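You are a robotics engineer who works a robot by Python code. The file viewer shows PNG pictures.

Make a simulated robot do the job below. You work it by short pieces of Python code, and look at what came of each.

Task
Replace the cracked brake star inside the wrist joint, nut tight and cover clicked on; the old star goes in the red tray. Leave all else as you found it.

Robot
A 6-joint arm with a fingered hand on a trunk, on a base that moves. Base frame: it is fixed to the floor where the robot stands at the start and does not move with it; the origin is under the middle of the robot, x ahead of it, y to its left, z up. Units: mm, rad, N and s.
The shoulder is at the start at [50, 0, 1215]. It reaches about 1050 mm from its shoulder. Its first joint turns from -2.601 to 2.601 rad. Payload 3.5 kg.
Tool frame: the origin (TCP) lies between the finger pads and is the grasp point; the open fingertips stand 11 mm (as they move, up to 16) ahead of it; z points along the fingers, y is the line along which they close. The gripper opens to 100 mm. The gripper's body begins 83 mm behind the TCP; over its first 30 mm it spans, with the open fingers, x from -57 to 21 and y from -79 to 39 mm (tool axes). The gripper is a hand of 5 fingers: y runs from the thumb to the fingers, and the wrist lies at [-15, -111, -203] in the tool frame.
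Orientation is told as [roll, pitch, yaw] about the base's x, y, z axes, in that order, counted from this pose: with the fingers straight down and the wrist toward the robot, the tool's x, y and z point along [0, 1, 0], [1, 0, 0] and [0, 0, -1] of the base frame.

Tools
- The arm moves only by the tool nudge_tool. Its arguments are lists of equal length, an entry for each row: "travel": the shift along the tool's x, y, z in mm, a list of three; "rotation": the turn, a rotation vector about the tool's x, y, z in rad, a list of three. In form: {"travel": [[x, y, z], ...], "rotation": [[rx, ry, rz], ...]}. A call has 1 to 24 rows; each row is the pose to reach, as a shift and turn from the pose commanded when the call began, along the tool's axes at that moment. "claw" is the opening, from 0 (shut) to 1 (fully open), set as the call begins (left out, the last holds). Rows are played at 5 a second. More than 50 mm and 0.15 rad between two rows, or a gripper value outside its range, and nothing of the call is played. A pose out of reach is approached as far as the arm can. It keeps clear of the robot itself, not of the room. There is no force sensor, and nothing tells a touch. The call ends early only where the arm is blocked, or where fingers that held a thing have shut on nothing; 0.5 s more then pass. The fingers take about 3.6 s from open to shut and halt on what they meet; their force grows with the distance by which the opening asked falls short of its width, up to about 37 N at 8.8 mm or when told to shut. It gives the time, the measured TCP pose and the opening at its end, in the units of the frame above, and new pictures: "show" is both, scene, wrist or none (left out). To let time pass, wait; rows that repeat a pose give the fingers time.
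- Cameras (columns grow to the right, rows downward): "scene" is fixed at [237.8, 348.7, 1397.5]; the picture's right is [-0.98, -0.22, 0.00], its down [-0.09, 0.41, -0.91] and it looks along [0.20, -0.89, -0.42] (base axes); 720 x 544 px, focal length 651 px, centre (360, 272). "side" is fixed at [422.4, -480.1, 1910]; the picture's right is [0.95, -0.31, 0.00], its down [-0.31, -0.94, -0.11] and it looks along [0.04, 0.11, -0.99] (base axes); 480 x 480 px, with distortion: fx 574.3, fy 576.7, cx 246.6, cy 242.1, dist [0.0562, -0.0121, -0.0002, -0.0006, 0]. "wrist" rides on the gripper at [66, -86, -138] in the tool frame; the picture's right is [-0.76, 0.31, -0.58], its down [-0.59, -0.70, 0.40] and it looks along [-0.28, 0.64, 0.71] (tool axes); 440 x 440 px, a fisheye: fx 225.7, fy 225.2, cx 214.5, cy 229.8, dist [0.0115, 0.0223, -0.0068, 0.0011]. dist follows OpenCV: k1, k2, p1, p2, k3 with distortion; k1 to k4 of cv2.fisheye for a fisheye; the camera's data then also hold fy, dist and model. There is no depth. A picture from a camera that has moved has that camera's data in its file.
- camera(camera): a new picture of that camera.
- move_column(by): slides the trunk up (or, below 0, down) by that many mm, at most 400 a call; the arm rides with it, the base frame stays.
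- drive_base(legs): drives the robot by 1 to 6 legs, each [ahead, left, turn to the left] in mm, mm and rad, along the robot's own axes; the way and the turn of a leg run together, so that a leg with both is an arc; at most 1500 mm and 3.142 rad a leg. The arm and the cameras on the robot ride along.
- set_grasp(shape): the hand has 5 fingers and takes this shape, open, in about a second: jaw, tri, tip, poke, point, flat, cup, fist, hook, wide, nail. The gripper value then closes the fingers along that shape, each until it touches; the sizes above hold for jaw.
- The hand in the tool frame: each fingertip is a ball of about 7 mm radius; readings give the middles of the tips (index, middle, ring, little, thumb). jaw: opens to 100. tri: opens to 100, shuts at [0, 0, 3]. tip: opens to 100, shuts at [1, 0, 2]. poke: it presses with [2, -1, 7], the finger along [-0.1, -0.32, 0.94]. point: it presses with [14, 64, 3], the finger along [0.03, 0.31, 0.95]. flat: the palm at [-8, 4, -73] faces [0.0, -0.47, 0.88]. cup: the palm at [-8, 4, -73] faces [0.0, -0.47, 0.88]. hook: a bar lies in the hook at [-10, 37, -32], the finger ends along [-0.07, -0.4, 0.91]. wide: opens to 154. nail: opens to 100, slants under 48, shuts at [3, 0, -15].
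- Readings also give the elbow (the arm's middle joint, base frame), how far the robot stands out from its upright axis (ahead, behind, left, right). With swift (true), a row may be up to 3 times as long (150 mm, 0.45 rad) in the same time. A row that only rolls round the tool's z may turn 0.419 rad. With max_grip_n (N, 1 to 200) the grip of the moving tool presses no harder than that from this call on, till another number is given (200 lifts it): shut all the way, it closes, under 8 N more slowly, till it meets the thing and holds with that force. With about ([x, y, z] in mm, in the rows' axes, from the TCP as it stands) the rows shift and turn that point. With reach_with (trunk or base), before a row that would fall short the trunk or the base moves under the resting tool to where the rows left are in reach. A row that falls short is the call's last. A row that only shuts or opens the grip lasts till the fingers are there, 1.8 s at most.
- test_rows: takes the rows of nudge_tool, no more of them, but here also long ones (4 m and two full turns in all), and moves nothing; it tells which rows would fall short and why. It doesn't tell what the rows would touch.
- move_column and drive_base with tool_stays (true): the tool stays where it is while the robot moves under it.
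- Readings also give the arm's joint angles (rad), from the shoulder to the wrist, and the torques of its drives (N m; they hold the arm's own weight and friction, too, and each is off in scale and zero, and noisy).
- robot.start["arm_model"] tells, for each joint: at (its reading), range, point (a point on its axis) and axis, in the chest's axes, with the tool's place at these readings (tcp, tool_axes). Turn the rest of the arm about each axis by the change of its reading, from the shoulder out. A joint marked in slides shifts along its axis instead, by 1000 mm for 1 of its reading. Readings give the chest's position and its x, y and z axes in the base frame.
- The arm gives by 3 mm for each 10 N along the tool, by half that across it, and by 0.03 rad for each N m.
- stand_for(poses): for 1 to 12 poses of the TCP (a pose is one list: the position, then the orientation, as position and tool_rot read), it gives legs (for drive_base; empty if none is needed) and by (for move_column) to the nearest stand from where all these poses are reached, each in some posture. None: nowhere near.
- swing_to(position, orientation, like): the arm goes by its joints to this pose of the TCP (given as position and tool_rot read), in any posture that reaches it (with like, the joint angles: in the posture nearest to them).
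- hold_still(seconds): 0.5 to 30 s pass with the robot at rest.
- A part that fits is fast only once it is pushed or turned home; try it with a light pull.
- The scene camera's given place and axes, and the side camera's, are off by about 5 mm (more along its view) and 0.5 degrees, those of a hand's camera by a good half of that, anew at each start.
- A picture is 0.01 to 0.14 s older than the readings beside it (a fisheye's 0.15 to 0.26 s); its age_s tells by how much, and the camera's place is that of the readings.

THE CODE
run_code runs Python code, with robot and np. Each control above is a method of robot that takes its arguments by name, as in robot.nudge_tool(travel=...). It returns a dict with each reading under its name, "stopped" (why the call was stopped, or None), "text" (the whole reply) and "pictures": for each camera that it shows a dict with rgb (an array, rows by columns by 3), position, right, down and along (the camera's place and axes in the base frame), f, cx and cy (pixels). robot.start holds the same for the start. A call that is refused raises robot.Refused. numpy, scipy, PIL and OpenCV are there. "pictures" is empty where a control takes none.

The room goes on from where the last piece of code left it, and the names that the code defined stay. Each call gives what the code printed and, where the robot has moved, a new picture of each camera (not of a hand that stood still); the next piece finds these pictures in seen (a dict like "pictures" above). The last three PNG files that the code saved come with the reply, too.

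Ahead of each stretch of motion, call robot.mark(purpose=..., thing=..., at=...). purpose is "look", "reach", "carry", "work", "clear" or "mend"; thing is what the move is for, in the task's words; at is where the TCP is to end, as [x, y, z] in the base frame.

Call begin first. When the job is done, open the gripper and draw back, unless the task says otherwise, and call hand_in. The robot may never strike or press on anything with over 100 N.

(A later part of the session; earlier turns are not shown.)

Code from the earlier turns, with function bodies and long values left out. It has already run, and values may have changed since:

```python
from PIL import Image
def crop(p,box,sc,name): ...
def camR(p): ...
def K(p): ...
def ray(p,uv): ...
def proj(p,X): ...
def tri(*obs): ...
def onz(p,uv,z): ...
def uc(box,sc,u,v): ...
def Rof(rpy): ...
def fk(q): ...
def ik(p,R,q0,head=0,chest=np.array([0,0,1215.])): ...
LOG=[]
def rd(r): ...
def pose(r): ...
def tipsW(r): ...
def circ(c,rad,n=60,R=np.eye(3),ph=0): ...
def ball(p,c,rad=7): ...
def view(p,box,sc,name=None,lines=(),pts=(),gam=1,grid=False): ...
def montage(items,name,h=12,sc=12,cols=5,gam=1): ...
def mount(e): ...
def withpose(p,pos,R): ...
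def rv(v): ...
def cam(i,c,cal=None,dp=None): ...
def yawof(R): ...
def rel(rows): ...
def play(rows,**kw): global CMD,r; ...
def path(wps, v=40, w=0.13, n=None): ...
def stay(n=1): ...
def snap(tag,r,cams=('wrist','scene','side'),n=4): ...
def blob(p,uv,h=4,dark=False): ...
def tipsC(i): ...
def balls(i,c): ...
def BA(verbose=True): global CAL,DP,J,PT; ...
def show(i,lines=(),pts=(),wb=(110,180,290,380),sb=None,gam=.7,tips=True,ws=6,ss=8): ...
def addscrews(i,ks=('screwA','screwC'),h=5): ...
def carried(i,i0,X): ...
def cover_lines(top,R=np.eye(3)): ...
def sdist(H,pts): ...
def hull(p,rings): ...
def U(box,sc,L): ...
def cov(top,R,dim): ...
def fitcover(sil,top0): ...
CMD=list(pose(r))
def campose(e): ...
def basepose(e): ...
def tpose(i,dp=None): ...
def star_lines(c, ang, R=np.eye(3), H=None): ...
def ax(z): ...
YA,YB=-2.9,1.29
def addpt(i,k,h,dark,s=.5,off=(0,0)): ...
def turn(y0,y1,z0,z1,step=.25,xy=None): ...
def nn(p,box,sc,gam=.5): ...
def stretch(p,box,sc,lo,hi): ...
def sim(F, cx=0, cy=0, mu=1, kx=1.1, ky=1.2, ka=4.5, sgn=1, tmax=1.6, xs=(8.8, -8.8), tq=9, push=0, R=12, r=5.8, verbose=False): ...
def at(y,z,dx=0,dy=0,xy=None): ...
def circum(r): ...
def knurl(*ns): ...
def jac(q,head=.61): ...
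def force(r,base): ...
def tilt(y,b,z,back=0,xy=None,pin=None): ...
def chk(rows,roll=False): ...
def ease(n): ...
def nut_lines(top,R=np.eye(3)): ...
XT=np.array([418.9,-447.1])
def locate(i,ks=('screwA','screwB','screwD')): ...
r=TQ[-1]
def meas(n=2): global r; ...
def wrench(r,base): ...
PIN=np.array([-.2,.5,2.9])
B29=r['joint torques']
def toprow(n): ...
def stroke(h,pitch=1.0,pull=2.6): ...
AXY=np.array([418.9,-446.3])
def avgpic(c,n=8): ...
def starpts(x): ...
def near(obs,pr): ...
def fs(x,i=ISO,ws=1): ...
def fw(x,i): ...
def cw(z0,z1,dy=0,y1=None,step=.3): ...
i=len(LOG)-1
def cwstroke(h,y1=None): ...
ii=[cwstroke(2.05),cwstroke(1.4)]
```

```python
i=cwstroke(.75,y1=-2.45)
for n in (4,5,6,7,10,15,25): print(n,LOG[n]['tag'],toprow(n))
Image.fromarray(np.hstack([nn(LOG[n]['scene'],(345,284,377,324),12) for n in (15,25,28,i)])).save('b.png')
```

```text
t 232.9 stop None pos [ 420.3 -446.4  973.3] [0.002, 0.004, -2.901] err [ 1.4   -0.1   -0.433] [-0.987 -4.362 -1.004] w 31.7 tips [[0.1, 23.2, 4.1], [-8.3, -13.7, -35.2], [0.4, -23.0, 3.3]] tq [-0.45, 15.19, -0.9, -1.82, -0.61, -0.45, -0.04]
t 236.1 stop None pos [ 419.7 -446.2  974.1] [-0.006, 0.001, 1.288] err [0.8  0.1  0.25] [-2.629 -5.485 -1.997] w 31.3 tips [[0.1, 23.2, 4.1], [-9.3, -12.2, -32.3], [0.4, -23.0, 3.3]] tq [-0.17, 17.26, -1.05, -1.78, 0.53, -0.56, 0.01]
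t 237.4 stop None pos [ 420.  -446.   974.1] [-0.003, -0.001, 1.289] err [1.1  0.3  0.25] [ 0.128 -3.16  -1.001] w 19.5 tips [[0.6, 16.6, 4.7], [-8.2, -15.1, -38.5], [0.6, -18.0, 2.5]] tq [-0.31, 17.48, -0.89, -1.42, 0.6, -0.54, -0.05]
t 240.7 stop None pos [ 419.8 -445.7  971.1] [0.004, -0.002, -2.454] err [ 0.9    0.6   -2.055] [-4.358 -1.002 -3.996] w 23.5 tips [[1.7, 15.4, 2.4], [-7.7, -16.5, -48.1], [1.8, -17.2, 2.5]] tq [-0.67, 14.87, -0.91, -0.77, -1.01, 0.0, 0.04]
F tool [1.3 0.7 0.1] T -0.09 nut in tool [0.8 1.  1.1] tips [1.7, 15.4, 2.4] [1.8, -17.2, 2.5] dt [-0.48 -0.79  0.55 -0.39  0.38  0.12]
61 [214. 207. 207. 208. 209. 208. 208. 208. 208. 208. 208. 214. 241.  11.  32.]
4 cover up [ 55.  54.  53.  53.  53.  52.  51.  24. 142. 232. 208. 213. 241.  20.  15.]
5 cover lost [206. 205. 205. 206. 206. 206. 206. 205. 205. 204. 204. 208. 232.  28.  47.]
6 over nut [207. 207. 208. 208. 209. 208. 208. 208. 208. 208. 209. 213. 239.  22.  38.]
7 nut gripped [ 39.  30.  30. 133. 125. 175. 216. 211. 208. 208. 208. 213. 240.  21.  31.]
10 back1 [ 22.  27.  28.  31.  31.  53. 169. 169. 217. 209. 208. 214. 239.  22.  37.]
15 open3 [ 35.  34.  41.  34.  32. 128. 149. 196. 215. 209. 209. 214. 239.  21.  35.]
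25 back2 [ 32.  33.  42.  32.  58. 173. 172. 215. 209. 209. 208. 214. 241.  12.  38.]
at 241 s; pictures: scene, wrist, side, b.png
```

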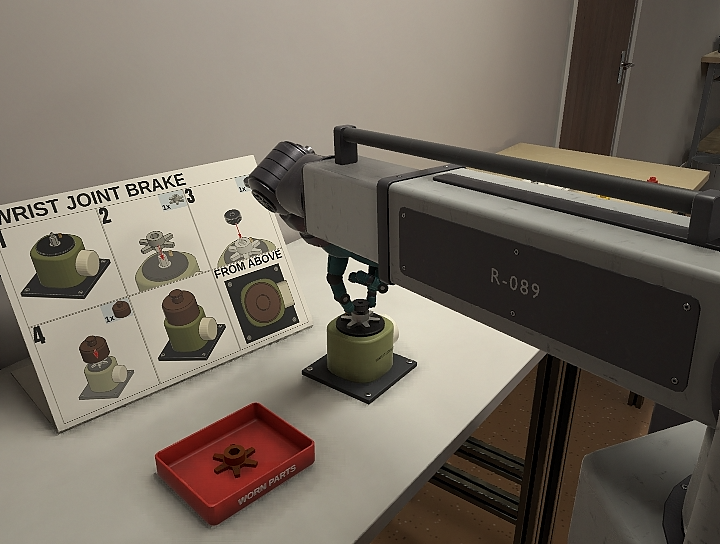

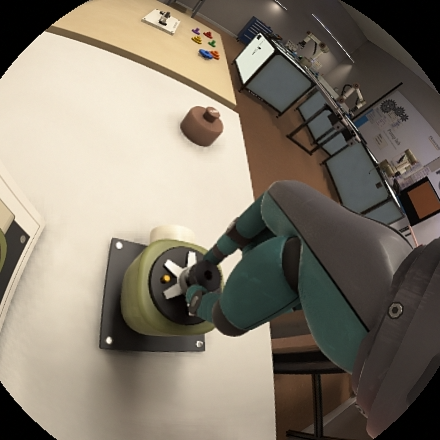

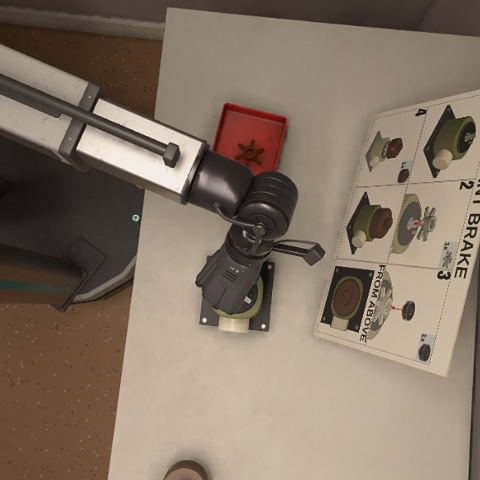

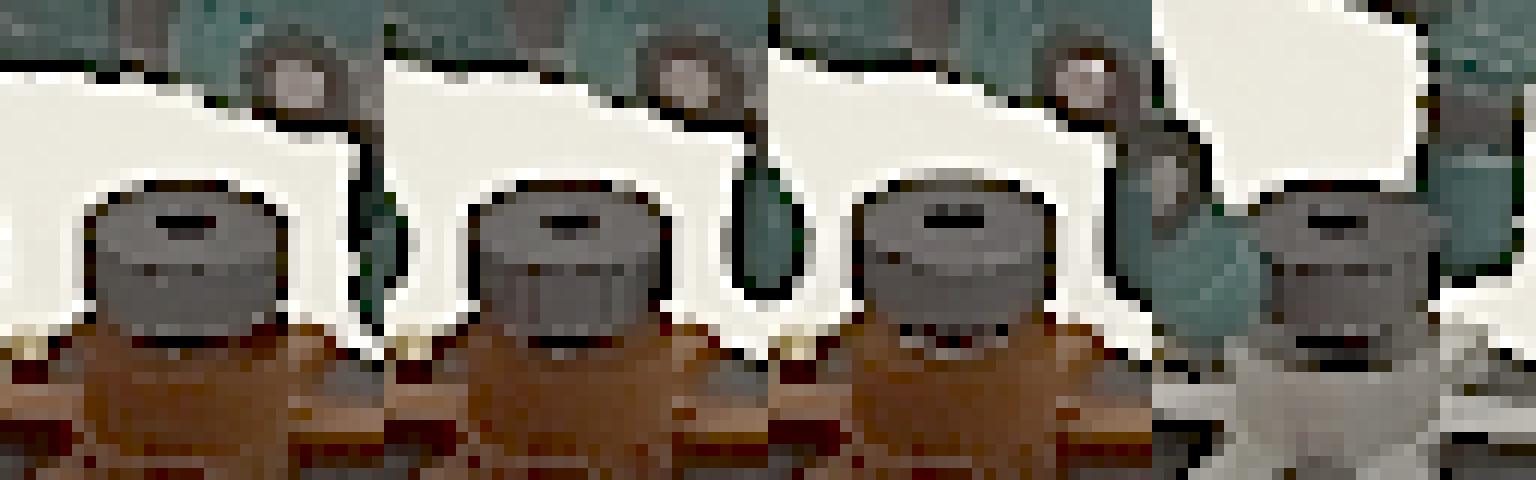

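```python
robot.mark(purpose='work',thing='nut',at=[*AXY,973.1])
play(turn(-2.45,-3.0,CMD[0][2],973.1,step=.2))
meas(1);wrench(r,B29);snap('cw end',r,n=4);i=len(LOG)-1;print(i,toprow(i));knurl(15,25,i)
Image.fromarray(np.hstack([nn(LOG[n]['scene'],(345,284,377,324),12) for n in (15,25,i-1,i)])).save('b.png')
Image.fromarray(np.hstack([view(cam(n,'wrist'),(160,235,235,320),9,None,gam=.5) for n in (56,i)])).save('a.png')
```

```text
t 242.0 stop None pos [ 419.7 -447.5  974.7] [0.005, 0.002, -2.997] err [ 0.8 -1.2  1.6] [-4.664 -2.693  2.995] w 24.3 tips [[0.8, 17.3, 2.8], [-7.7, -15.0, -47.6], [-1.0, -18.9, 3.0]] tq [-0.32, 15.84, -0.98, -1.09, -0.68, -0.37, 0.03]
F tool [ 0.  -0.5 -1. ] T -0.08 nut in tool [-0.6  0.1  4.6] tips [-0.8, 17.1, 2.9] [0.4, -16.8, 2.8] dt [-0.3   0.62  0.15 -0.03  0.03  0.07]
62 [ 26.  16.  65.  80.  97. 103.  99. 115. 180. 220. 209. 214. 241.  12.  36.]
15
[[210 210 210 218 230 244 254 229 233 234 232 229 254 241 221 211 209]
 [208 215 238 229 169  94   0   1   1   3   1   1   0  88 243 252 228]
 [222 251 153   0   8  24  37  41  39  42  40  39  33  17   4   0 204]
 [213  66   4  33  40  42  46  42  54  44  35  46  46  42  39  27   0]
 [180   0  39  46  45  44  52   0   0   0   0   0  48  42  41  40  30]
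 [150   5  45  44  43  44  45  47   9  11   9  33  47  41  40  42  39]
 [160   0  23  21  44  51  50  50  50  48  49  46  44  45  37  36  25]
 [158   1  25  24  24  17   4  18  22  23   8  30  32  24  28  22  18]
 [151   0  24  25  27  27  25  40  26  27  27  25  25  24  25  25  29]
 [  9  11  17  12  24  42  25  46  41  33  32  40  39  27  23   2   3]
 [ 21  18  17  17  15   2   0   0   0   0   0   0   1   7   3   5   5]]
25
[[210 211 213 224 236 251 255 231 232 232 233 229 254 247 237 219 210]
 [211 220 244 189 161   0   1   1   2   1   1   1   0 101  77 239 243]
 [226 225 160   0  15  33  40  39  41  39  41  41  36  27  14   0  78]
 [253   0  15  34  42  44  46  49  54  45  35  38  46  44  42  35   4]
 [194   2  42  44  42  43  42   4   0   0   0   4  48  42  43  43  35]
 [140   7  43  43  42  44  46  44  16  11  29  31  45  43  43  43  44]
 [147   0  15  24  42  42  53  51  49  48  51  48  51  40  40  29  14]
 [147   0  16  17  15  13   2  11  16  26   9   9  19   9  31  15  11]
 [141   0  18  21  17  25  18  27  25  25  27  28  20  31  23  18   9]
 [  0  14  15  12  34  26  25  24  39  30  42  27  33  20  17  18  19]
 [  8  22  23  12  11  21   1   0   0   0   0   0   3   7  18  19  17]]
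62
[[246 213 212 221 235 251 255 231 232 233 232 229 254 247 236 221 233]
 [209 244 245 185 184   0   1   0   1   1   1   1   0 101  76 249 255]
 [  0 235 166   0  12  29  38  39  40  41  42  40  30  21  10   0 130]
 [ 21  17  17  31  41  42  44  49  53  44  31  43  42  39  37  33  27]
 [ 29  30  44  42  43  41  40   6   0   0   0   0  46  41  39  40  37]
 [ 33  32  46  42  41  42  46  41  16   9  27  30  44  39  40  40  44]
 [ 34  13  22  14  43  49  49  50  47  46  48  46  46  44  34  24  21]
 [ 27  18  22  20   8  19   6  12  24  26  23   9  18  10  30  24  19]
 [ 20  23  21  17  20  23  27  24  25  23  27  29  30  30  26  26  19]
 [ 27  39  49  50  37  38  19  38  38  30  33  42  27  17  37  43  44]
 [ 67  56  39  42  35  21   0   0   0   0   1   0  14  23  38  39  37]]
at 243 s; pictures: scene, wrist, side, b.png, a.png
```

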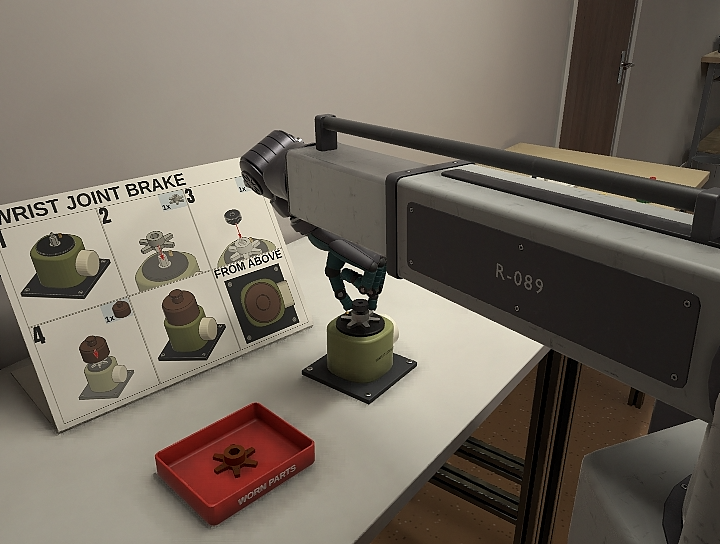

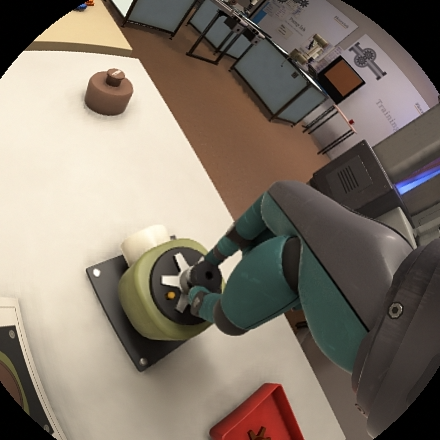

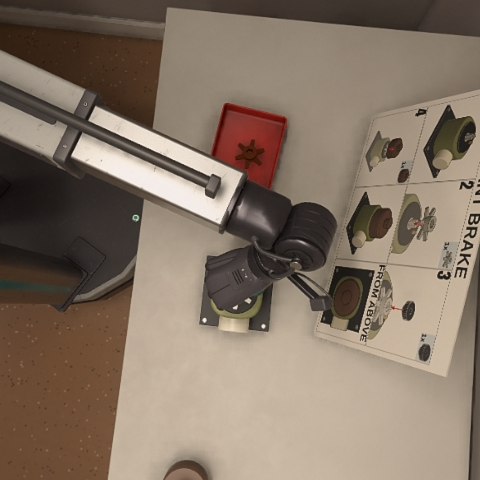

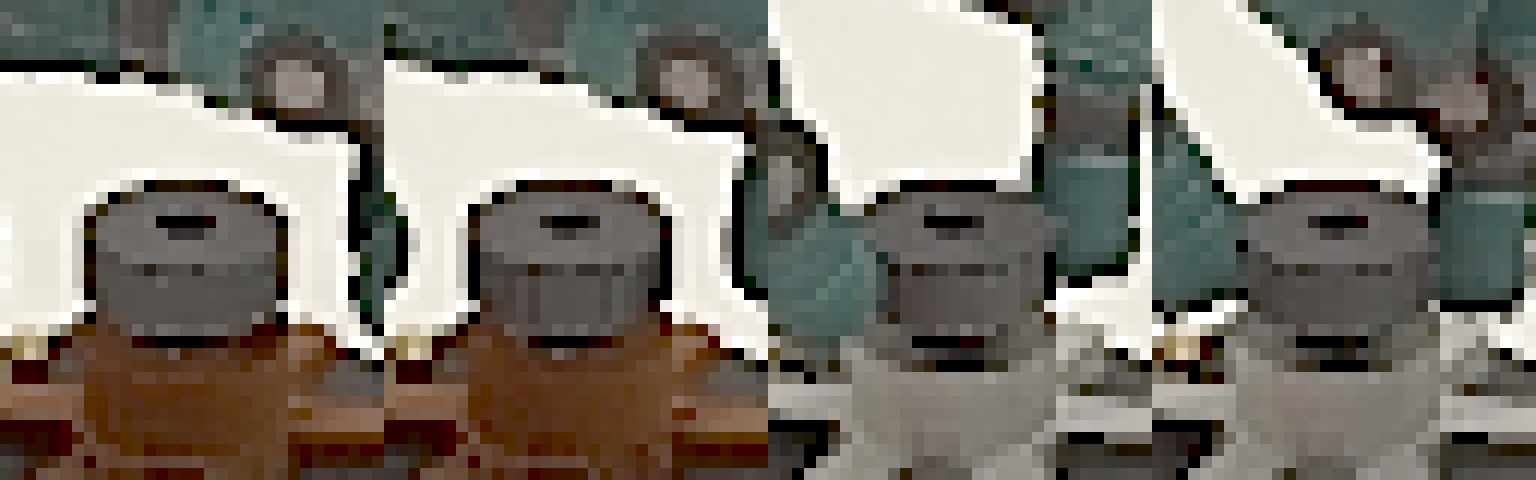

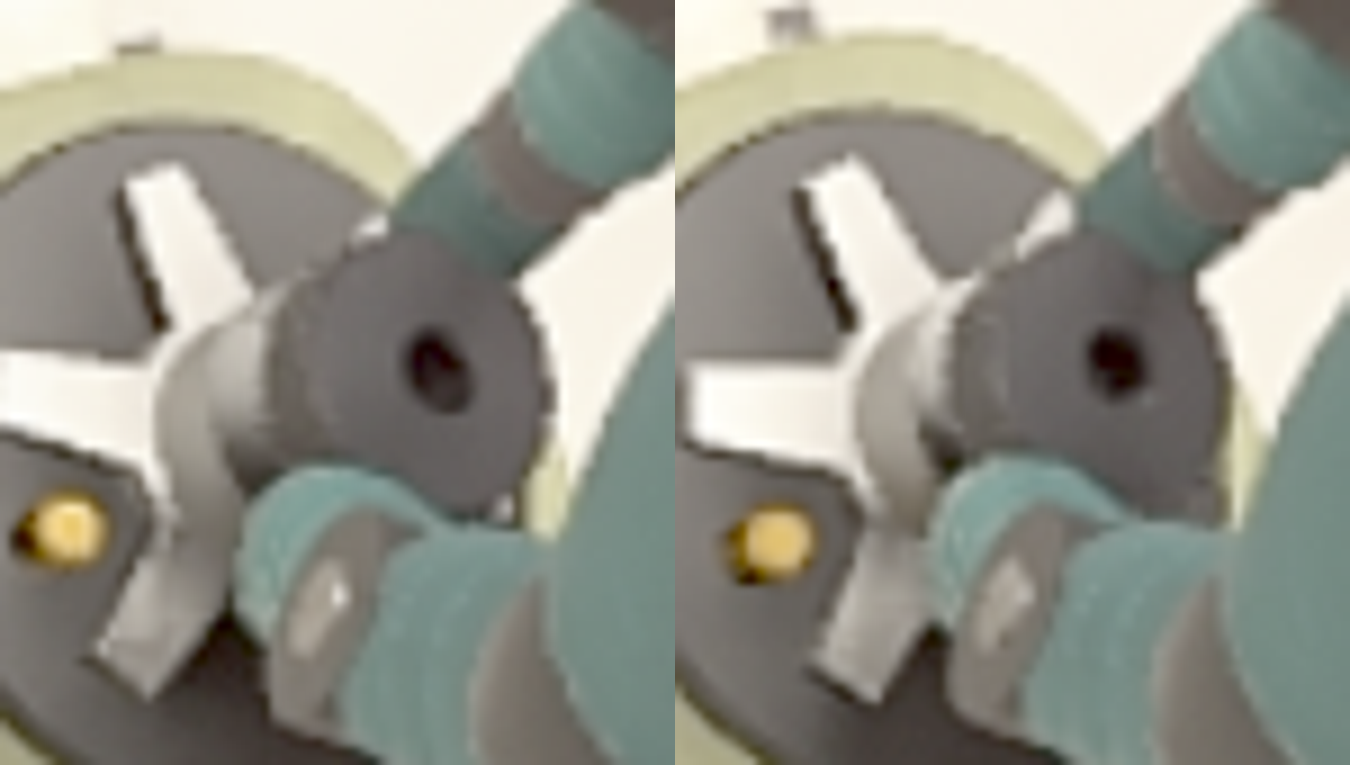

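```python
YT0=-.56
pT=tilt(YT0,1.33,970.3,-.7,XT)
robot.mark(purpose='reach',thing='nut',at=list(pT[0]))
rows=[tilt(-3.0+(YT0+3.0)*a,1.33*a,970.3,-.7*a,AXY+(XT-AXY)*a) for a in ease(22)]
print([ (p+R@[-15,-111,-203]).round().tolist() for p,R in rows[::3]])
chk(rows)
play(stay(1),claw=.35)
play(rows);meas(1);BT0=r['joint torques'];snap('flat open2',r);i=len(LOG)-1;IF0=i
locate(i);print(tipsC(21)[[0,4]]-ax(0),tipsC(22)[[0,4]]-ax(0),tipsC(24)[[0,4]]-ax(0))
Image.fromarray(np.hstack([view(cam(n,'wrist'),(160,225,250,325),7,None,gam=.5) for n in (22,24,i)])).save('c.png')
show(i,nut_lines(ax(974)),wb=(140,220,260,340),ws=7)
```

```text
[[527.0, -416.0, 1177.0], [530.0, -414.0, 1174.0], [543.0, -401.0, 1164.0], [554.0, -372.0, 1147.0], [551.0, -328.0, 1123.0], [526.0, -279.0, 1094.0], [476.0, -238.0, 1060.0], [428.0, -222.0, 1034.0]]
t 244.2 stop None pos [ 419.8 -447.6  974.8] [0.005, 0.0, -2.997] err [ 0.9 -1.3  1.7] [-4.949 -0.713  3.   ] w 33.5 tips [[0.9, 25.3, 3.8], [-9.0, -11.7, -33.1], [0.1, -24.8, 3.3]] tq [-1.04, 15.95, -0.8, -1.94, -0.6, -0.53, -0.01]
t 249.1 stop None pos [ 420.9 -444.5  971.3] [-1.334, 0.001, -0.562] err [1.263 0.484 0.67 ] [-2.855  2.975 -1.998] w 33.5 tips [[0.9, 25.3, 3.8], [-9.0, -11.7, -33.1], [0.1, -24.8, 3.3]] tq [0.05, 12.35, -1.5, -9.22, -0.77, -0.38, -0.07]
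[ 1.625  0.611 -0.639] tips rel. axis [[ 21.246 -13.85  968.228]
 [-20.976  13.121 969.099]]
[[ -0.132 -24.647 969.919]
 [  1.988  28.314 970.86 ]] [[  0.316 -14.253 967.803]
 [  2.351  17.197 969.018]] [[ 13.983  -9.518 970.181]
 [-12.261  10.379 971.298]]
boxes (140, 220, 260, 340) 7 [298. 255. 418. 375.] 8
at 250 s; pictures: scene, wrist, side, c.png, a.png, b.png
```

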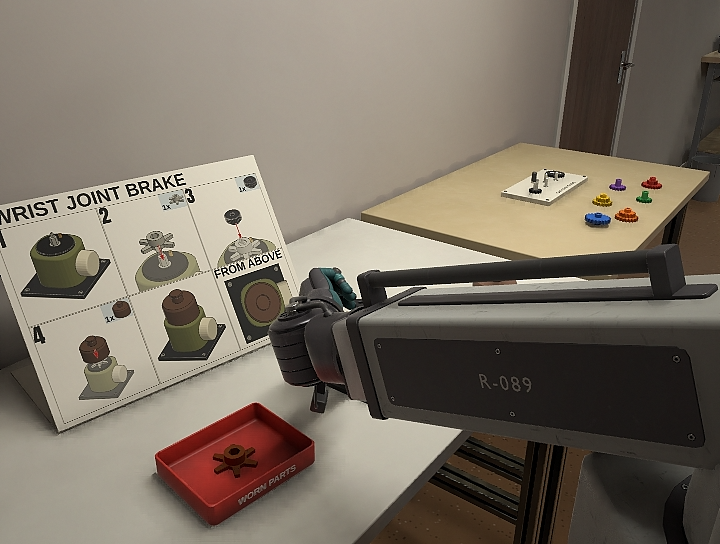

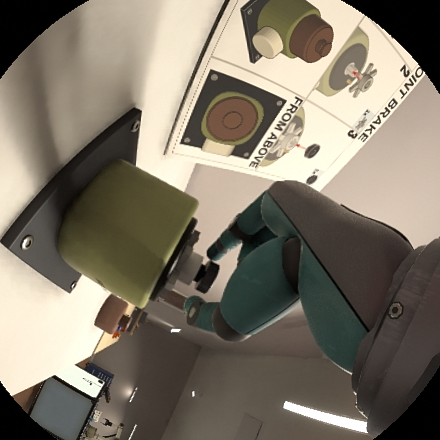

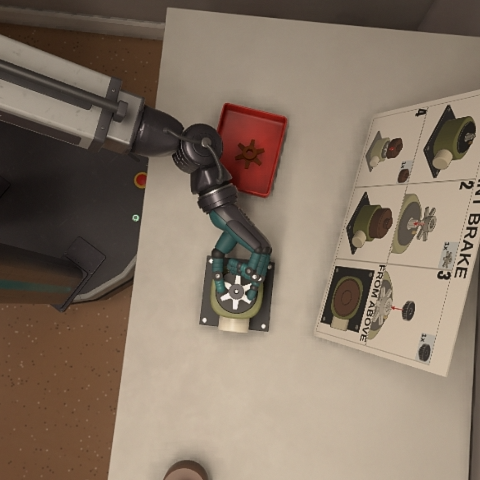

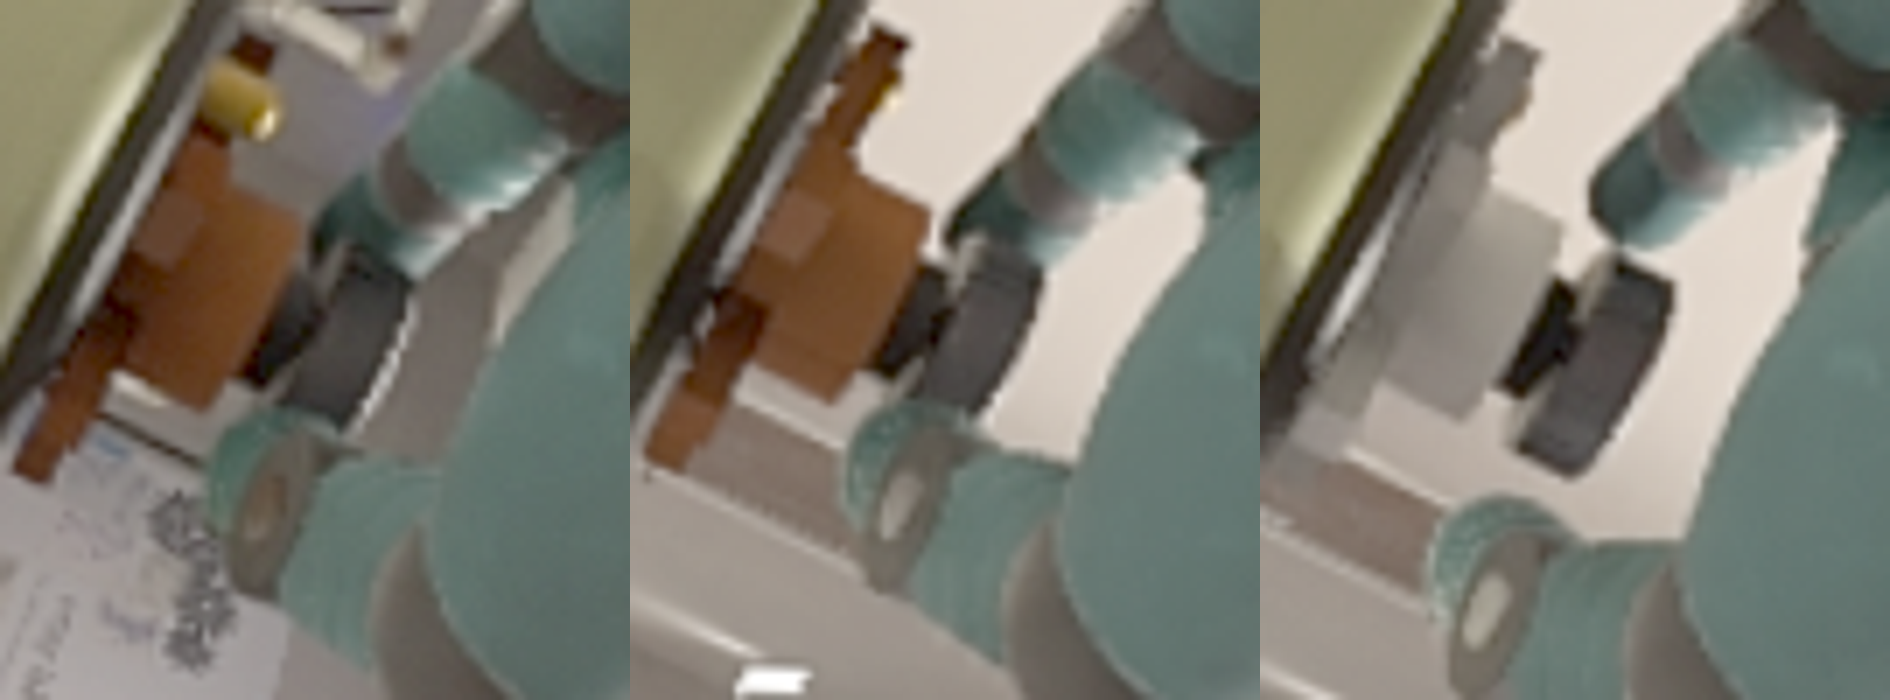

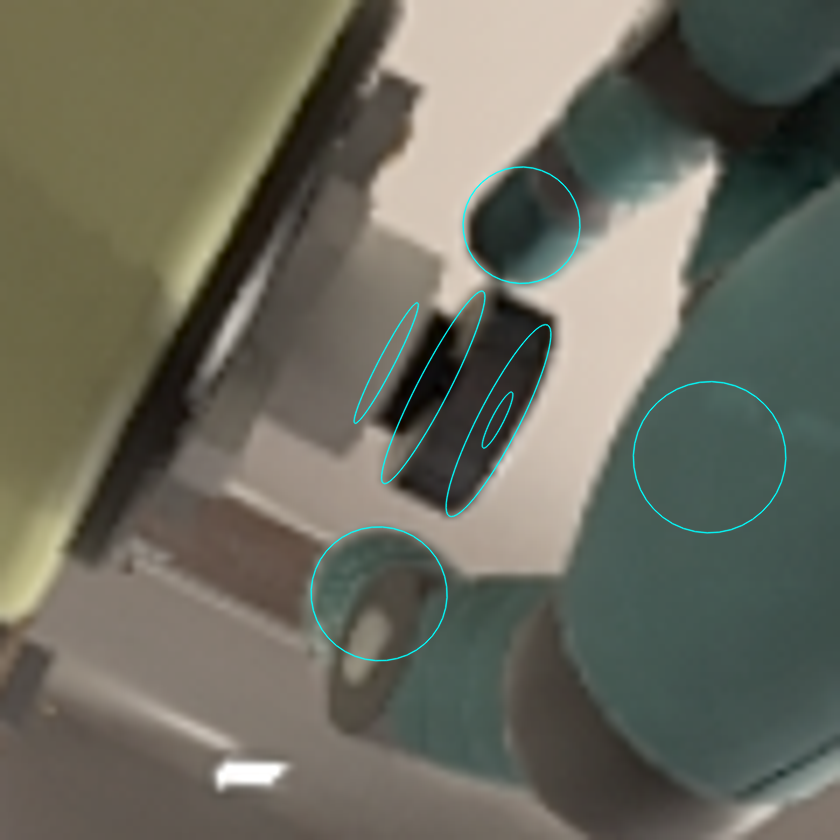

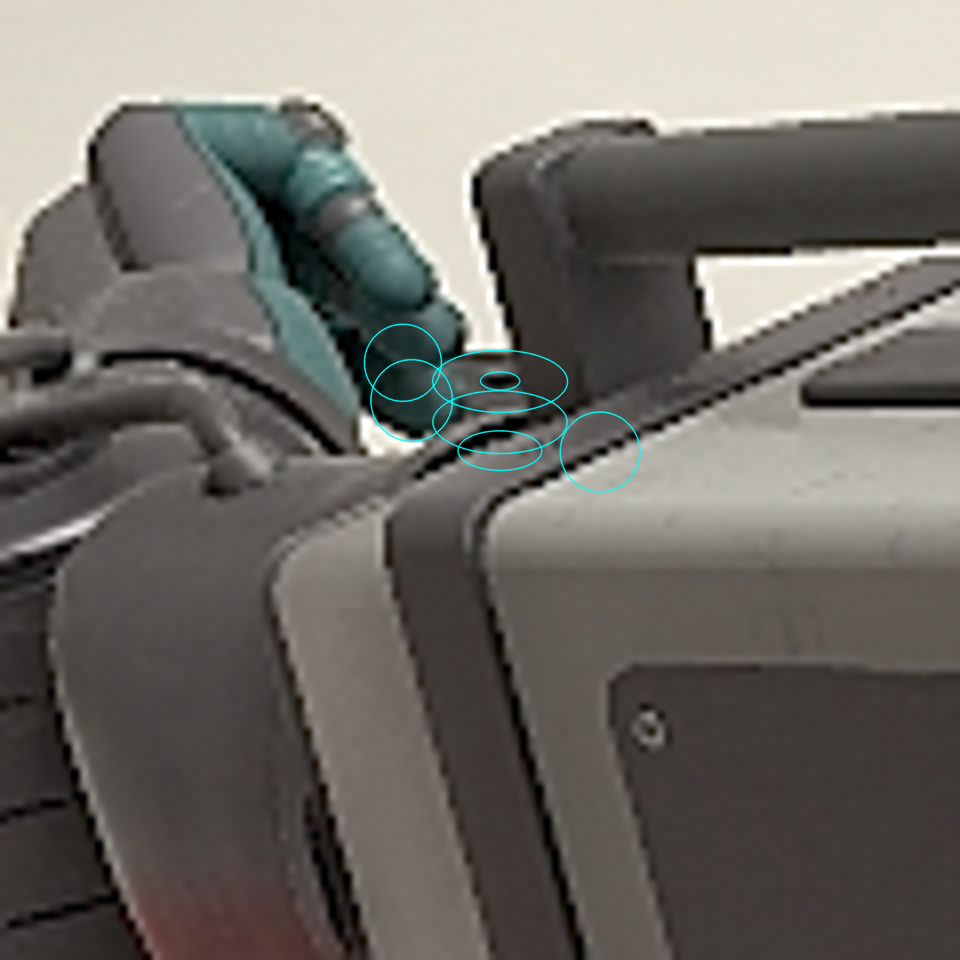

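```python
def tt(y0,y1,step=.09,z=970.3):
    n=int(np.ceil(abs(y1-y0)/step))+1
    return [tilt(y0+(y1-y0)*a,1.33,z,-.7,XT) for a in ease(n)]
robot.mark(purpose='work',thing='nut',at=list(tilt(-1.6,1.33,970.3,-.7,XT)[0]))
play(stay(1),claw=0,max_grip_n=200)
snap('flat grip2',r,n=1);IF1=len(LOG)-1
play(chk(tt(YT0,-1.15)));meas(1);snap('flat t1',r);i=len(LOG)-1;locate(i)
Image.fromarray(np.hstack([view(cam(n,'wrist'),(160,225,250,325),7,None,gam=.5) for n in (24,23,i)])).save('a.png')
Image.fromarray(np.hstack([view(cam(n,'side'),(212,262,262,312),12,None,gam=.7) for n in (24,IF1,i)])).save('b.png')
Image.fromarray(np.hstack([nn(LOG[n]['scene'],(345,284,377,324),12) for n in (15,22,23,i)])).save('c.png')
```

```text
t 251.1 stop None pos [ 420.3 -443.7  969.9] [-1.331, -0.001, -0.563] err [ 0.663  1.284 -0.73 ] [-1.379 -0.314 -3.   ] w 18.3 tips [[-0.8, 16.9, 2.7], [-8.0, -15.0, -40.4], [0.3, -15.0, 2.6]] tq [-1.65, 12.8, -0.96, -6.55, -1.05, 0.38, 0.11]
t 253.0 stop None pos [ 417.5 -446.   969.1] [-1.33, -0.004, -1.144] err [-3.189 -0.249 -1.53 ] [-3.646 -1.645  6.   ] w 17.4 tips [[-0.1, 14.9, 2.9], [-7.2, -15.8, -47.7], [-0.8, -15.2, 1.7]] tq [-3.77, 15.51, -1.3, -4.79, -1.17, 0.69, 0.09]
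[-2.637 -0.654 -1.027] tips rel. axis [[  2.07  -14.189 969.07 ]
 [ -9.475  13.631 969.912]]
at 254 s; pictures: scene, wrist, side, a.png, b.png, c.png
```

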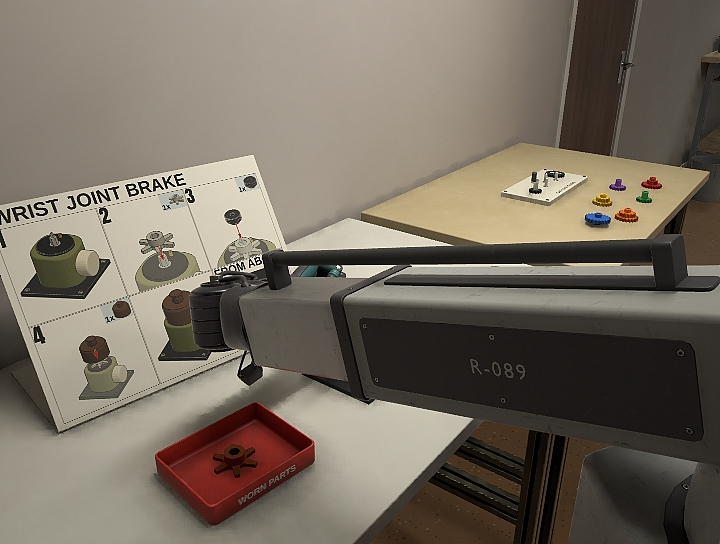

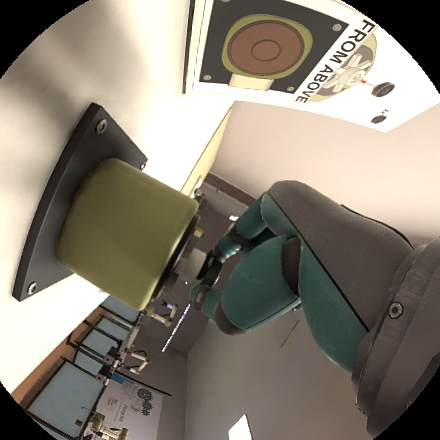

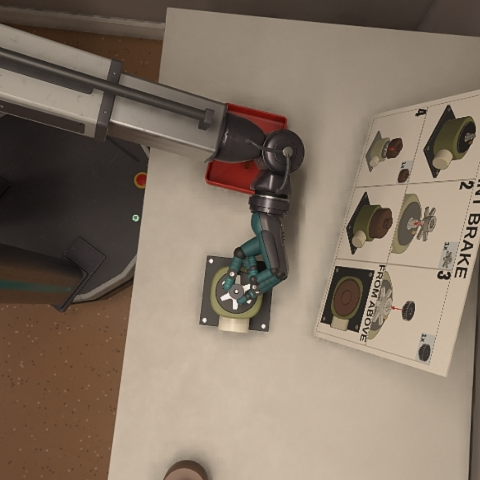

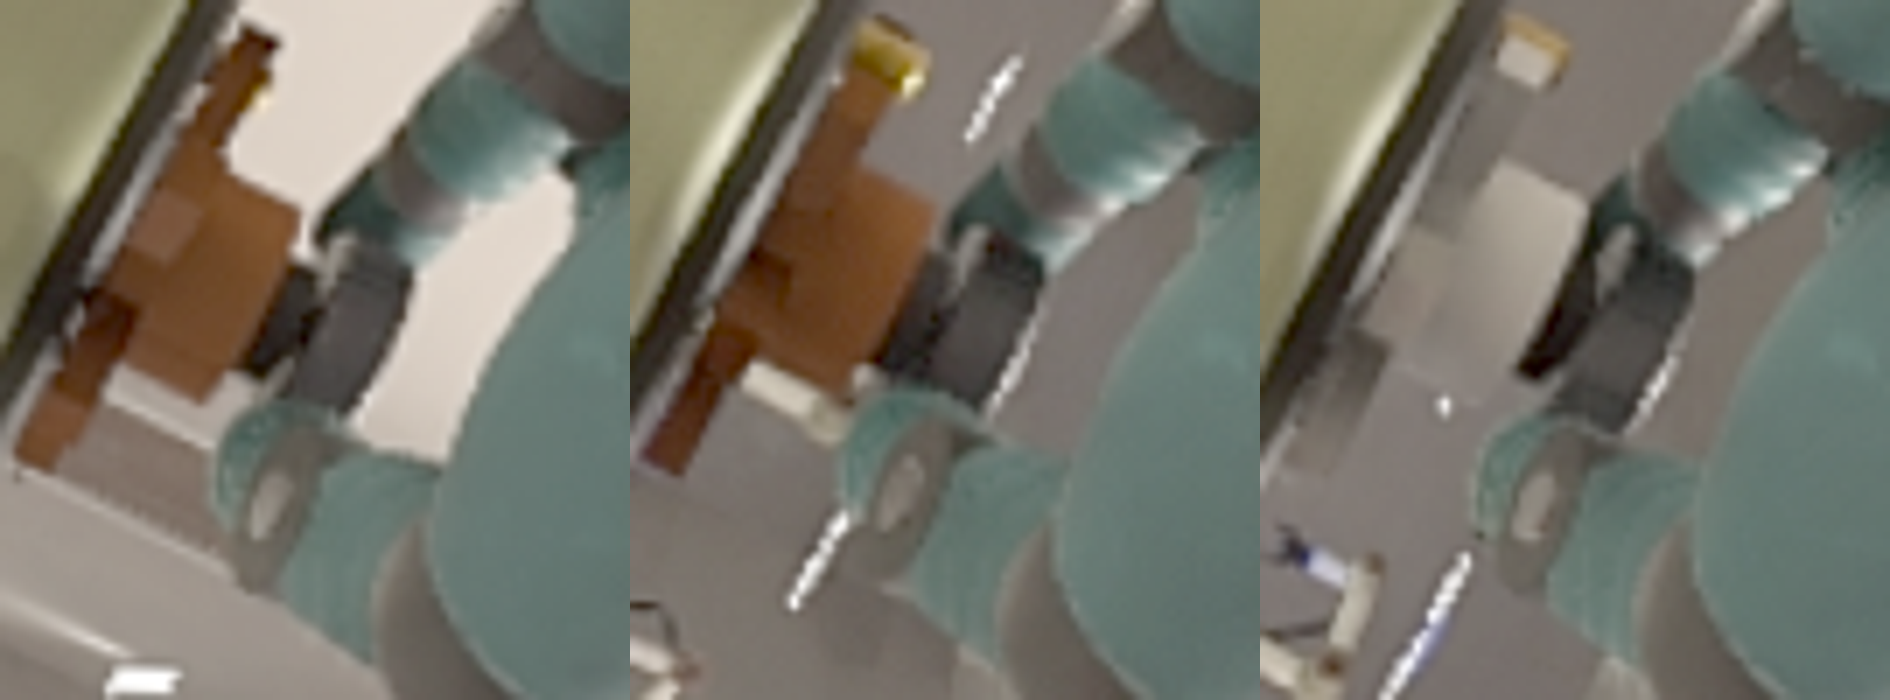

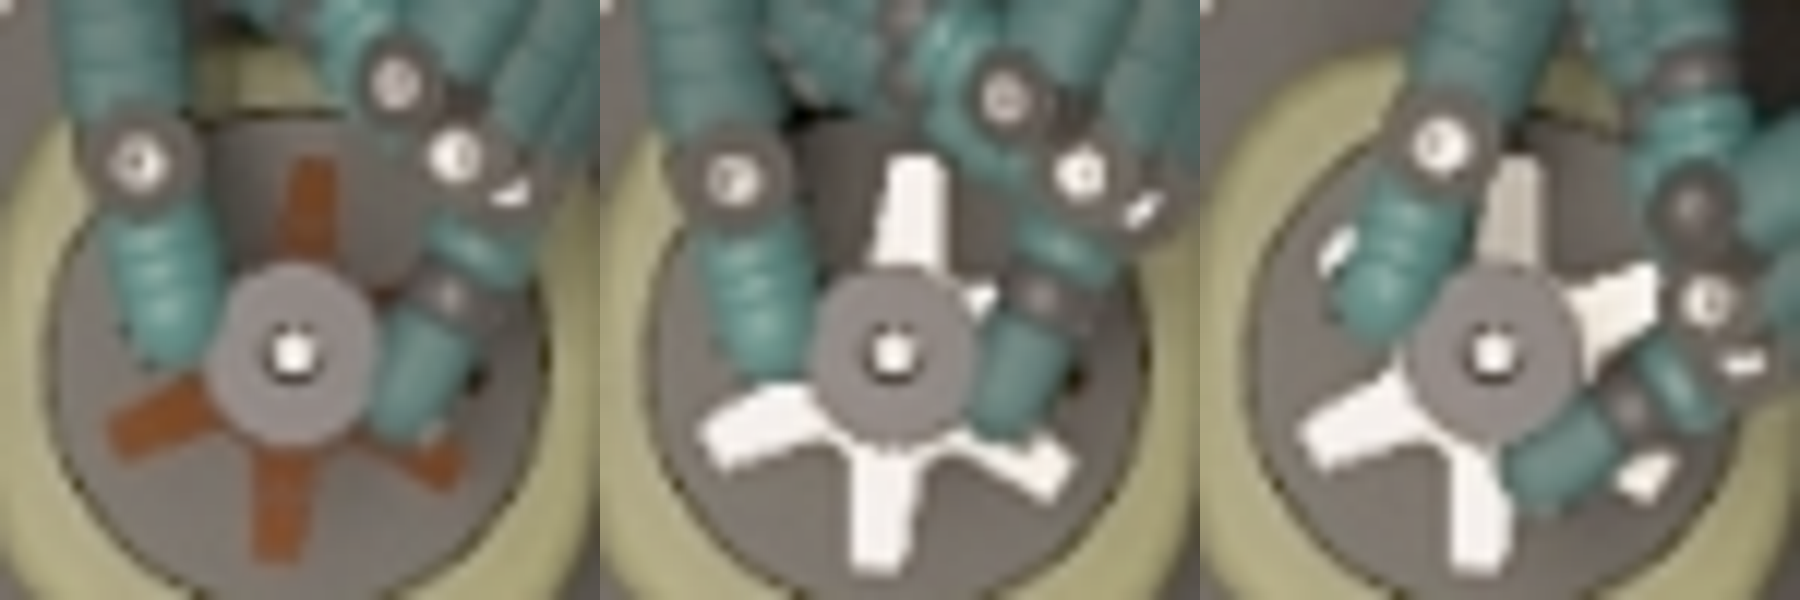

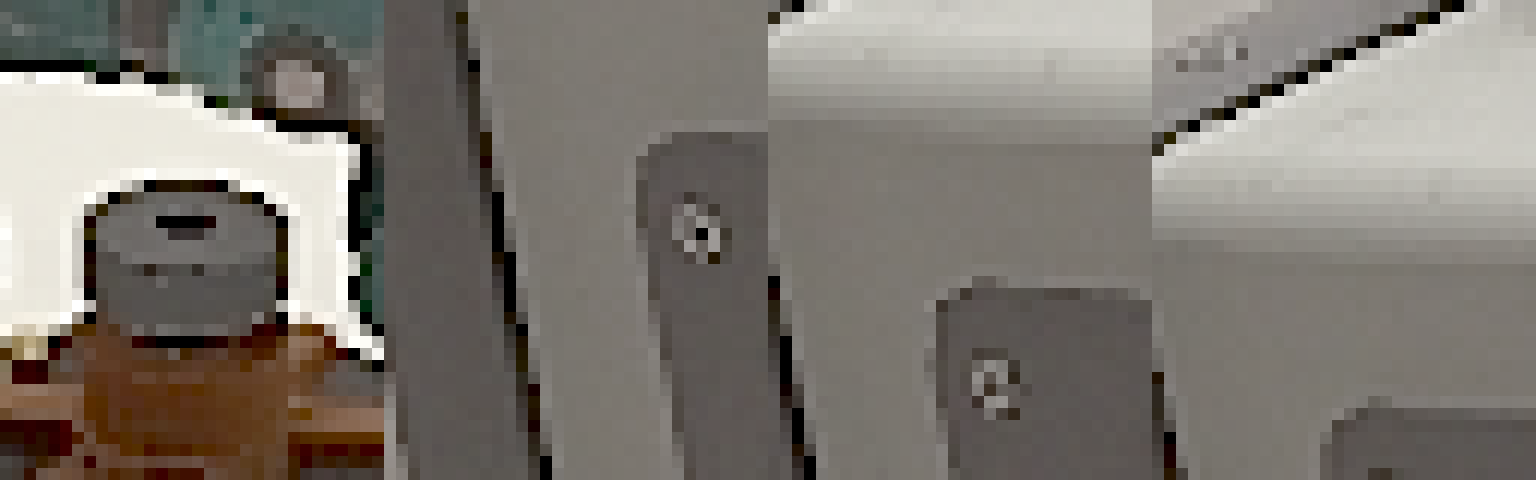

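```python
def basey(y):
    a=(y-YT0)/(-1.6-YT0);return np.array(BT0)*(1-a)+a*np.array(LOG[21]['r']['joint torques'])
for n in (22,23,24,IF1,i):
    y=yawof(LOG[n]['cmd'][1])[2];print(n,LOG[n]['tag'],round(y,2),'dev in tool',(LOG[n]['cmd'][1].T@(tpose(n)[0]-LOG[n]['cmd'][0])).round(1));wrench(LOG[n]['r'],basey(y))
for n in (6,15,25,62,61,60,28): print(n);print(LOG[n]['scene']['rgb'][297:304,351:370].mean(2).astype(int))
Image.fromarray(np.hstack([stretch(view(cam(n,'wrist'),(190,252,228,298),10,None)) if False else np.clip(view(cam(n,'wrist'),(190,252,228,298),10,None).astype(float)*4,0,255).astype(np.uint8) for n in (21,23,24,IF0,i)])).save('a.png')
```

```text
22 flat grip -1.6 dev in tool [ 1.2 -2.3 -1.5]
F tool [ 0.3  5.1 -1.3] T -0.17 nut in tool [-0.2  3.1  2.8] tips [1.4, 16.7, 2.9] [0.4, -14.8, 1.7] dt [ 1.425  1.21   3.12  -0.48   1.14   0.115]
23 flat turn -1.33 dev in tool [ 0.5 -2.4 -1.9]
F tool [-2.1  8.  -0.4] T 0.0 nut in tool [-0.4  2.3  3.2] tips [-0.5, 19.1, 3.2] [0.5, -14.5, 1.2] dt [ 2.297  3.069  4.217 -1.153  1.345  0.027]
24 flat turn2 -0.6 dev in tool [ 0.7 -0.4 -1.6]
F tool [-2.8  7.5  0.7] T -0.02 nut in tool [0.1 1.6 4.2] tips [-0.2, 18.6, 3.3] [-1.0, -14.3, 1.6] dt [-0.526  2.896  5.882 -1.076  1.011 -0.007]
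64 flat grip2 -0.56 dev in tool [ 1.1 -0.7 -0.8]
F tool [ 0.   4.  -1.1] T -0.14 nut in tool [-0.8  1.1  3. ] tips [-0.8, 16.9, 2.7] [0.3, -15.0, 2.6] dt [-1.39  0.8   3.63 -0.35  0.82  0.08]
65 flat t1 -1.15 dev in tool [ 0.4 -0.5  2.8]
F tool [ 1.2  2.5 -6.4] T -0.32 nut in tool [-0.5  1.7 -1.7] tips [-0.1, 14.9, 2.9] [-0.8, -15.2, 1.7] dt [-3.496  1.348  5.998 -0.246  1.161  0.181]
6
[[210 210 209 210 211 209 212 214 216 217 215 214 211 208 207 207 209 208 208]
 [209 209 212 217 230 244 253 227 233 232 232 228 252 242 221 213 208 206 208]
 [211 216 238 229 168  95   0   3   4   3   3   2   0  88 244 251 228 211 208]
 [222 252 152   0  12  26  40  44  42  45  45  43  35  21   5   0 204 243 215]
 [212  69   8  36  43  44  49  45  54  44  35  48  48  43  43  30   2 130 242]
 [178   4  41  48  46  47  54   0   0   0   0   0  52  44  44  43  33   1 182]
 [150  11  46  46  45  45  50  47  10  14  12  36  50  43  45  44  42   3 197]]
15
[[209 209 210 209 208 210 212 216 216 217 216 213 211 209 209 208 207 207 208]
 [210 210 210 218 230 244 254 229 233 234 232 229 254 241 221 211 209 208 207]
 [208 215 238 229 169  94   0   1   1   3   1   1   0  88 243 252 228 213 208]
 [222 251 153   0   8  24  37  41  39  42  40  39  33  17   4   0 204 244 214]
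 [213  66   4  33  40  42  46  42  54  44  35  46  46  42  39  27   0 126 244]
 [180   0  39  46  45  44  52   0   0   0   0   0  48  42  41  40  30   0 181]
 [150   5  45  44  43  44  45  47   9  11   9  33  47  41  40  42  39   2 196]]
25
[[209 209 208 209 209 210 213 215 216 218 216 214 211 208 210 209 208 207 208]
 [210 211 213 224 236 251 255 231 232 232 233 229 254 247 237 219 210 209 206]
 [211 220 244 189 161   0   1   1   2   1   1   1   0 101  77 239 243 216 209]
 [226 225 160   0  15  33  40  39  41  39  41  41  36  27  14   0  78 251 209]
 [253   0  15  34  42  44  46  49  54  45  35  38  46  44  42  35   4 151 242]
 [194   2  42  44  42  43  42   4   0   0   0   4  48  42  43  43  35   0 179]
 [140   7  43  43  42  44  46  44  16  11  29  31  45  43  43  43  44   1 194]]
62
[[221 210 211 209 209 209 212 215 217 216 218 214 210 211 208 208 225 255  61]
 [246 213 212 221 235 251 255 231 232 233 232 229 254 247 236 221 233 146   0]
 [209 244 245 185 184   0   1   0   1   1   1   1   0 101  76 249 255  84   0]
 [  0 235 166   0  12  29  38  39  40  41  42  40  30  21  10   0 130   0   9]
 [ 21  17  17  31  41  42  44  49  53  44  31  43  42  39  37  33  27   0  17]
 [ 29  30  44  42  43  41  40   6   0   0   0   0  46  41  39  40  37   1  16]
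 [ 33  32  46  42  41  42  46  41  16   9  27  30  44  39  40  40  44  16  15]]
61
[[216 208 209 210 209 211 211 214 217 216 216 215 212 210 235 120   0  17  29]
 [223 209 214 222 238 251 255 230 232 234 232 229 254 248 255 109   0  16  21]
 [241 221 244 188 161   0   0   0   1   0   0   0   0 102 101 109   1  15  22]
 [244 227 157   0   8  25  39  38  37  35  34  33  25  18  13  10   8  13  23]
 [ 91  93   3  25  35  38  44  22  49  45  33  33  38  36  34  38  35  17  20]
 [ 22  23  31  39  40  37  37   0   0   0   0   5  40  35  35  37  32  39  34]
 [ 36  40  44  36  38  37  43  40  15  10  25  23  40  35  35  34  38  31  22]]
60
[[213 207 209 209 213 215 225 231 236 238 235 230 219 216 211 211 248  65   0]
 [230 211 218 236 253 231 198 146 124 127 124 142 241 230 252 238 235   0  11]
 [255 244 225 156   0   1   4  10  14  13  12   6   4   0   0 206 240   0  17]
 [152 216   0  10  30  38  42  42  43  47  41  41  37  36  24   5  74   2  17]
 [ 15  22  28  41  42  42  44  39  34  31  23  25  42  38  37  36  23  15  19]
 [ 33  37  44  42  41  42  41   0   0   0   0  22  44  38  39  39  44  21  20]
 [ 37  21  50  43  41  41  44  49  41  44  40  45  38  38  38  38  43  38  18]]
28
[[210 208 209 211 213 221 228 237 242 245 242 235 225 215 210 208 208 207 207]
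 [210 212 218 237 254 191 169 126  87  91  87 124 200 232 253 234 218 211 209]
 [216 238 232 157   0   3  10  16  20  21  19  11   4   2   0 161 226 229 205]
 [239 144   0  14  31  40  42  47  45  47  45  48  43  40  31  13   0 249 217]
 [235   2  31  42  43  44  42  26   8  28   9  12  48  42  44  38  25   0 253]
 [135   2  43  44  43  42  51   0   0   0   0   0  40  42  41  41  40   2 181]
 [144   1  49  44  43  41  46  52  46  46  44  52  44  42  40  42  39   2 190]]
at 254 s; pictures: a.png
```

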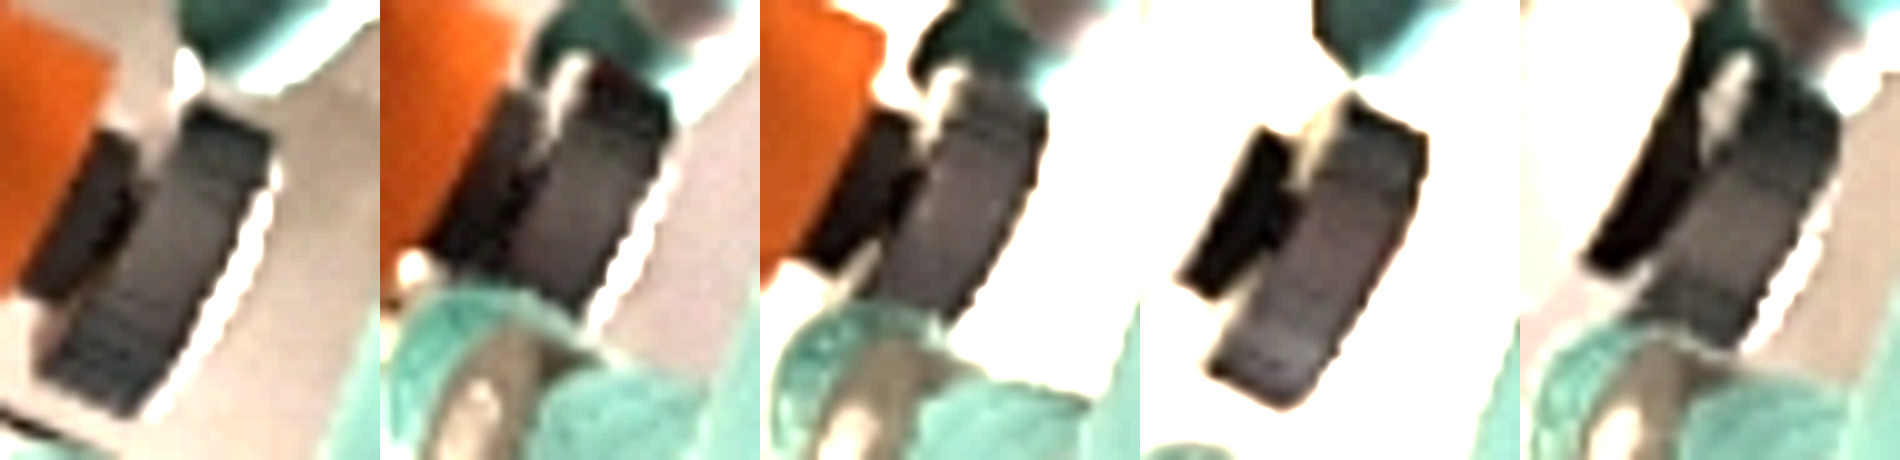

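```python
def tt2(y0,y1,b0,b1,step=.07,z=970.6):
    n=int(np.ceil(abs(y1-y0)/step))+1
    return [tilt(y0+(y1-y0)*a,1.33,z,b0+(b1-b0)*min(1,a*1.6),XT) for a in ease(n)]
def rep(tag,*prev):
    meas(1);snap(tag,r);n=len(LOG)-1;y=yawof(CMD[1])[2]
    print(n,'dev in tool',(CMD[1].T@(tpose(n)[0]-CMD[0])).round(1));wrench(r,basey(y))
    Image.fromarray(np.hstack([view(cam(k,'wrist'),(160,225,250,325),7,None,gam=.5) for k in (*prev,n)])).save('a.png')
    Image.fromarray(np.hstack([view(cam(k,'side'),(212,266,262,316),12,None,gam=.7) for k in (*prev,n)])).save('b.png')
    return n
IT1=i
play(chk(tt2(-1.15,-1.45,-.7,2.3)));IT2=rep('flat t2',IF1,IT1)
```

```text
t 255.0 stop None pos [ 417.5 -446.   969.4] [-1.329, -0.003, -1.444] err [-6.4   -0.011 -2.246] [-2.854 -1.363  6.001] w 17.3 tips [[1.2, 16.0, 2.7], [-7.2, -15.8, -47.7], [-0.5, -15.6, 2.0]] tq [-6.7, 20.73, -1.31, 2.33, -1.63, 1.14, 0.15]
66 dev in tool [0.3 0.  5.8]
F tool [  1.3   0.5 -13.7] T -0.27 nut in tool [ 0.7  0.  -1.9] tips [1.2, 16.0, 2.7] [0.2, -15.9, 0.6] dt [-6.782  4.236 10.523 -0.302  1.577  0.227]
at 255 s; pictures: scene, wrist, side, a.png, b.png
```

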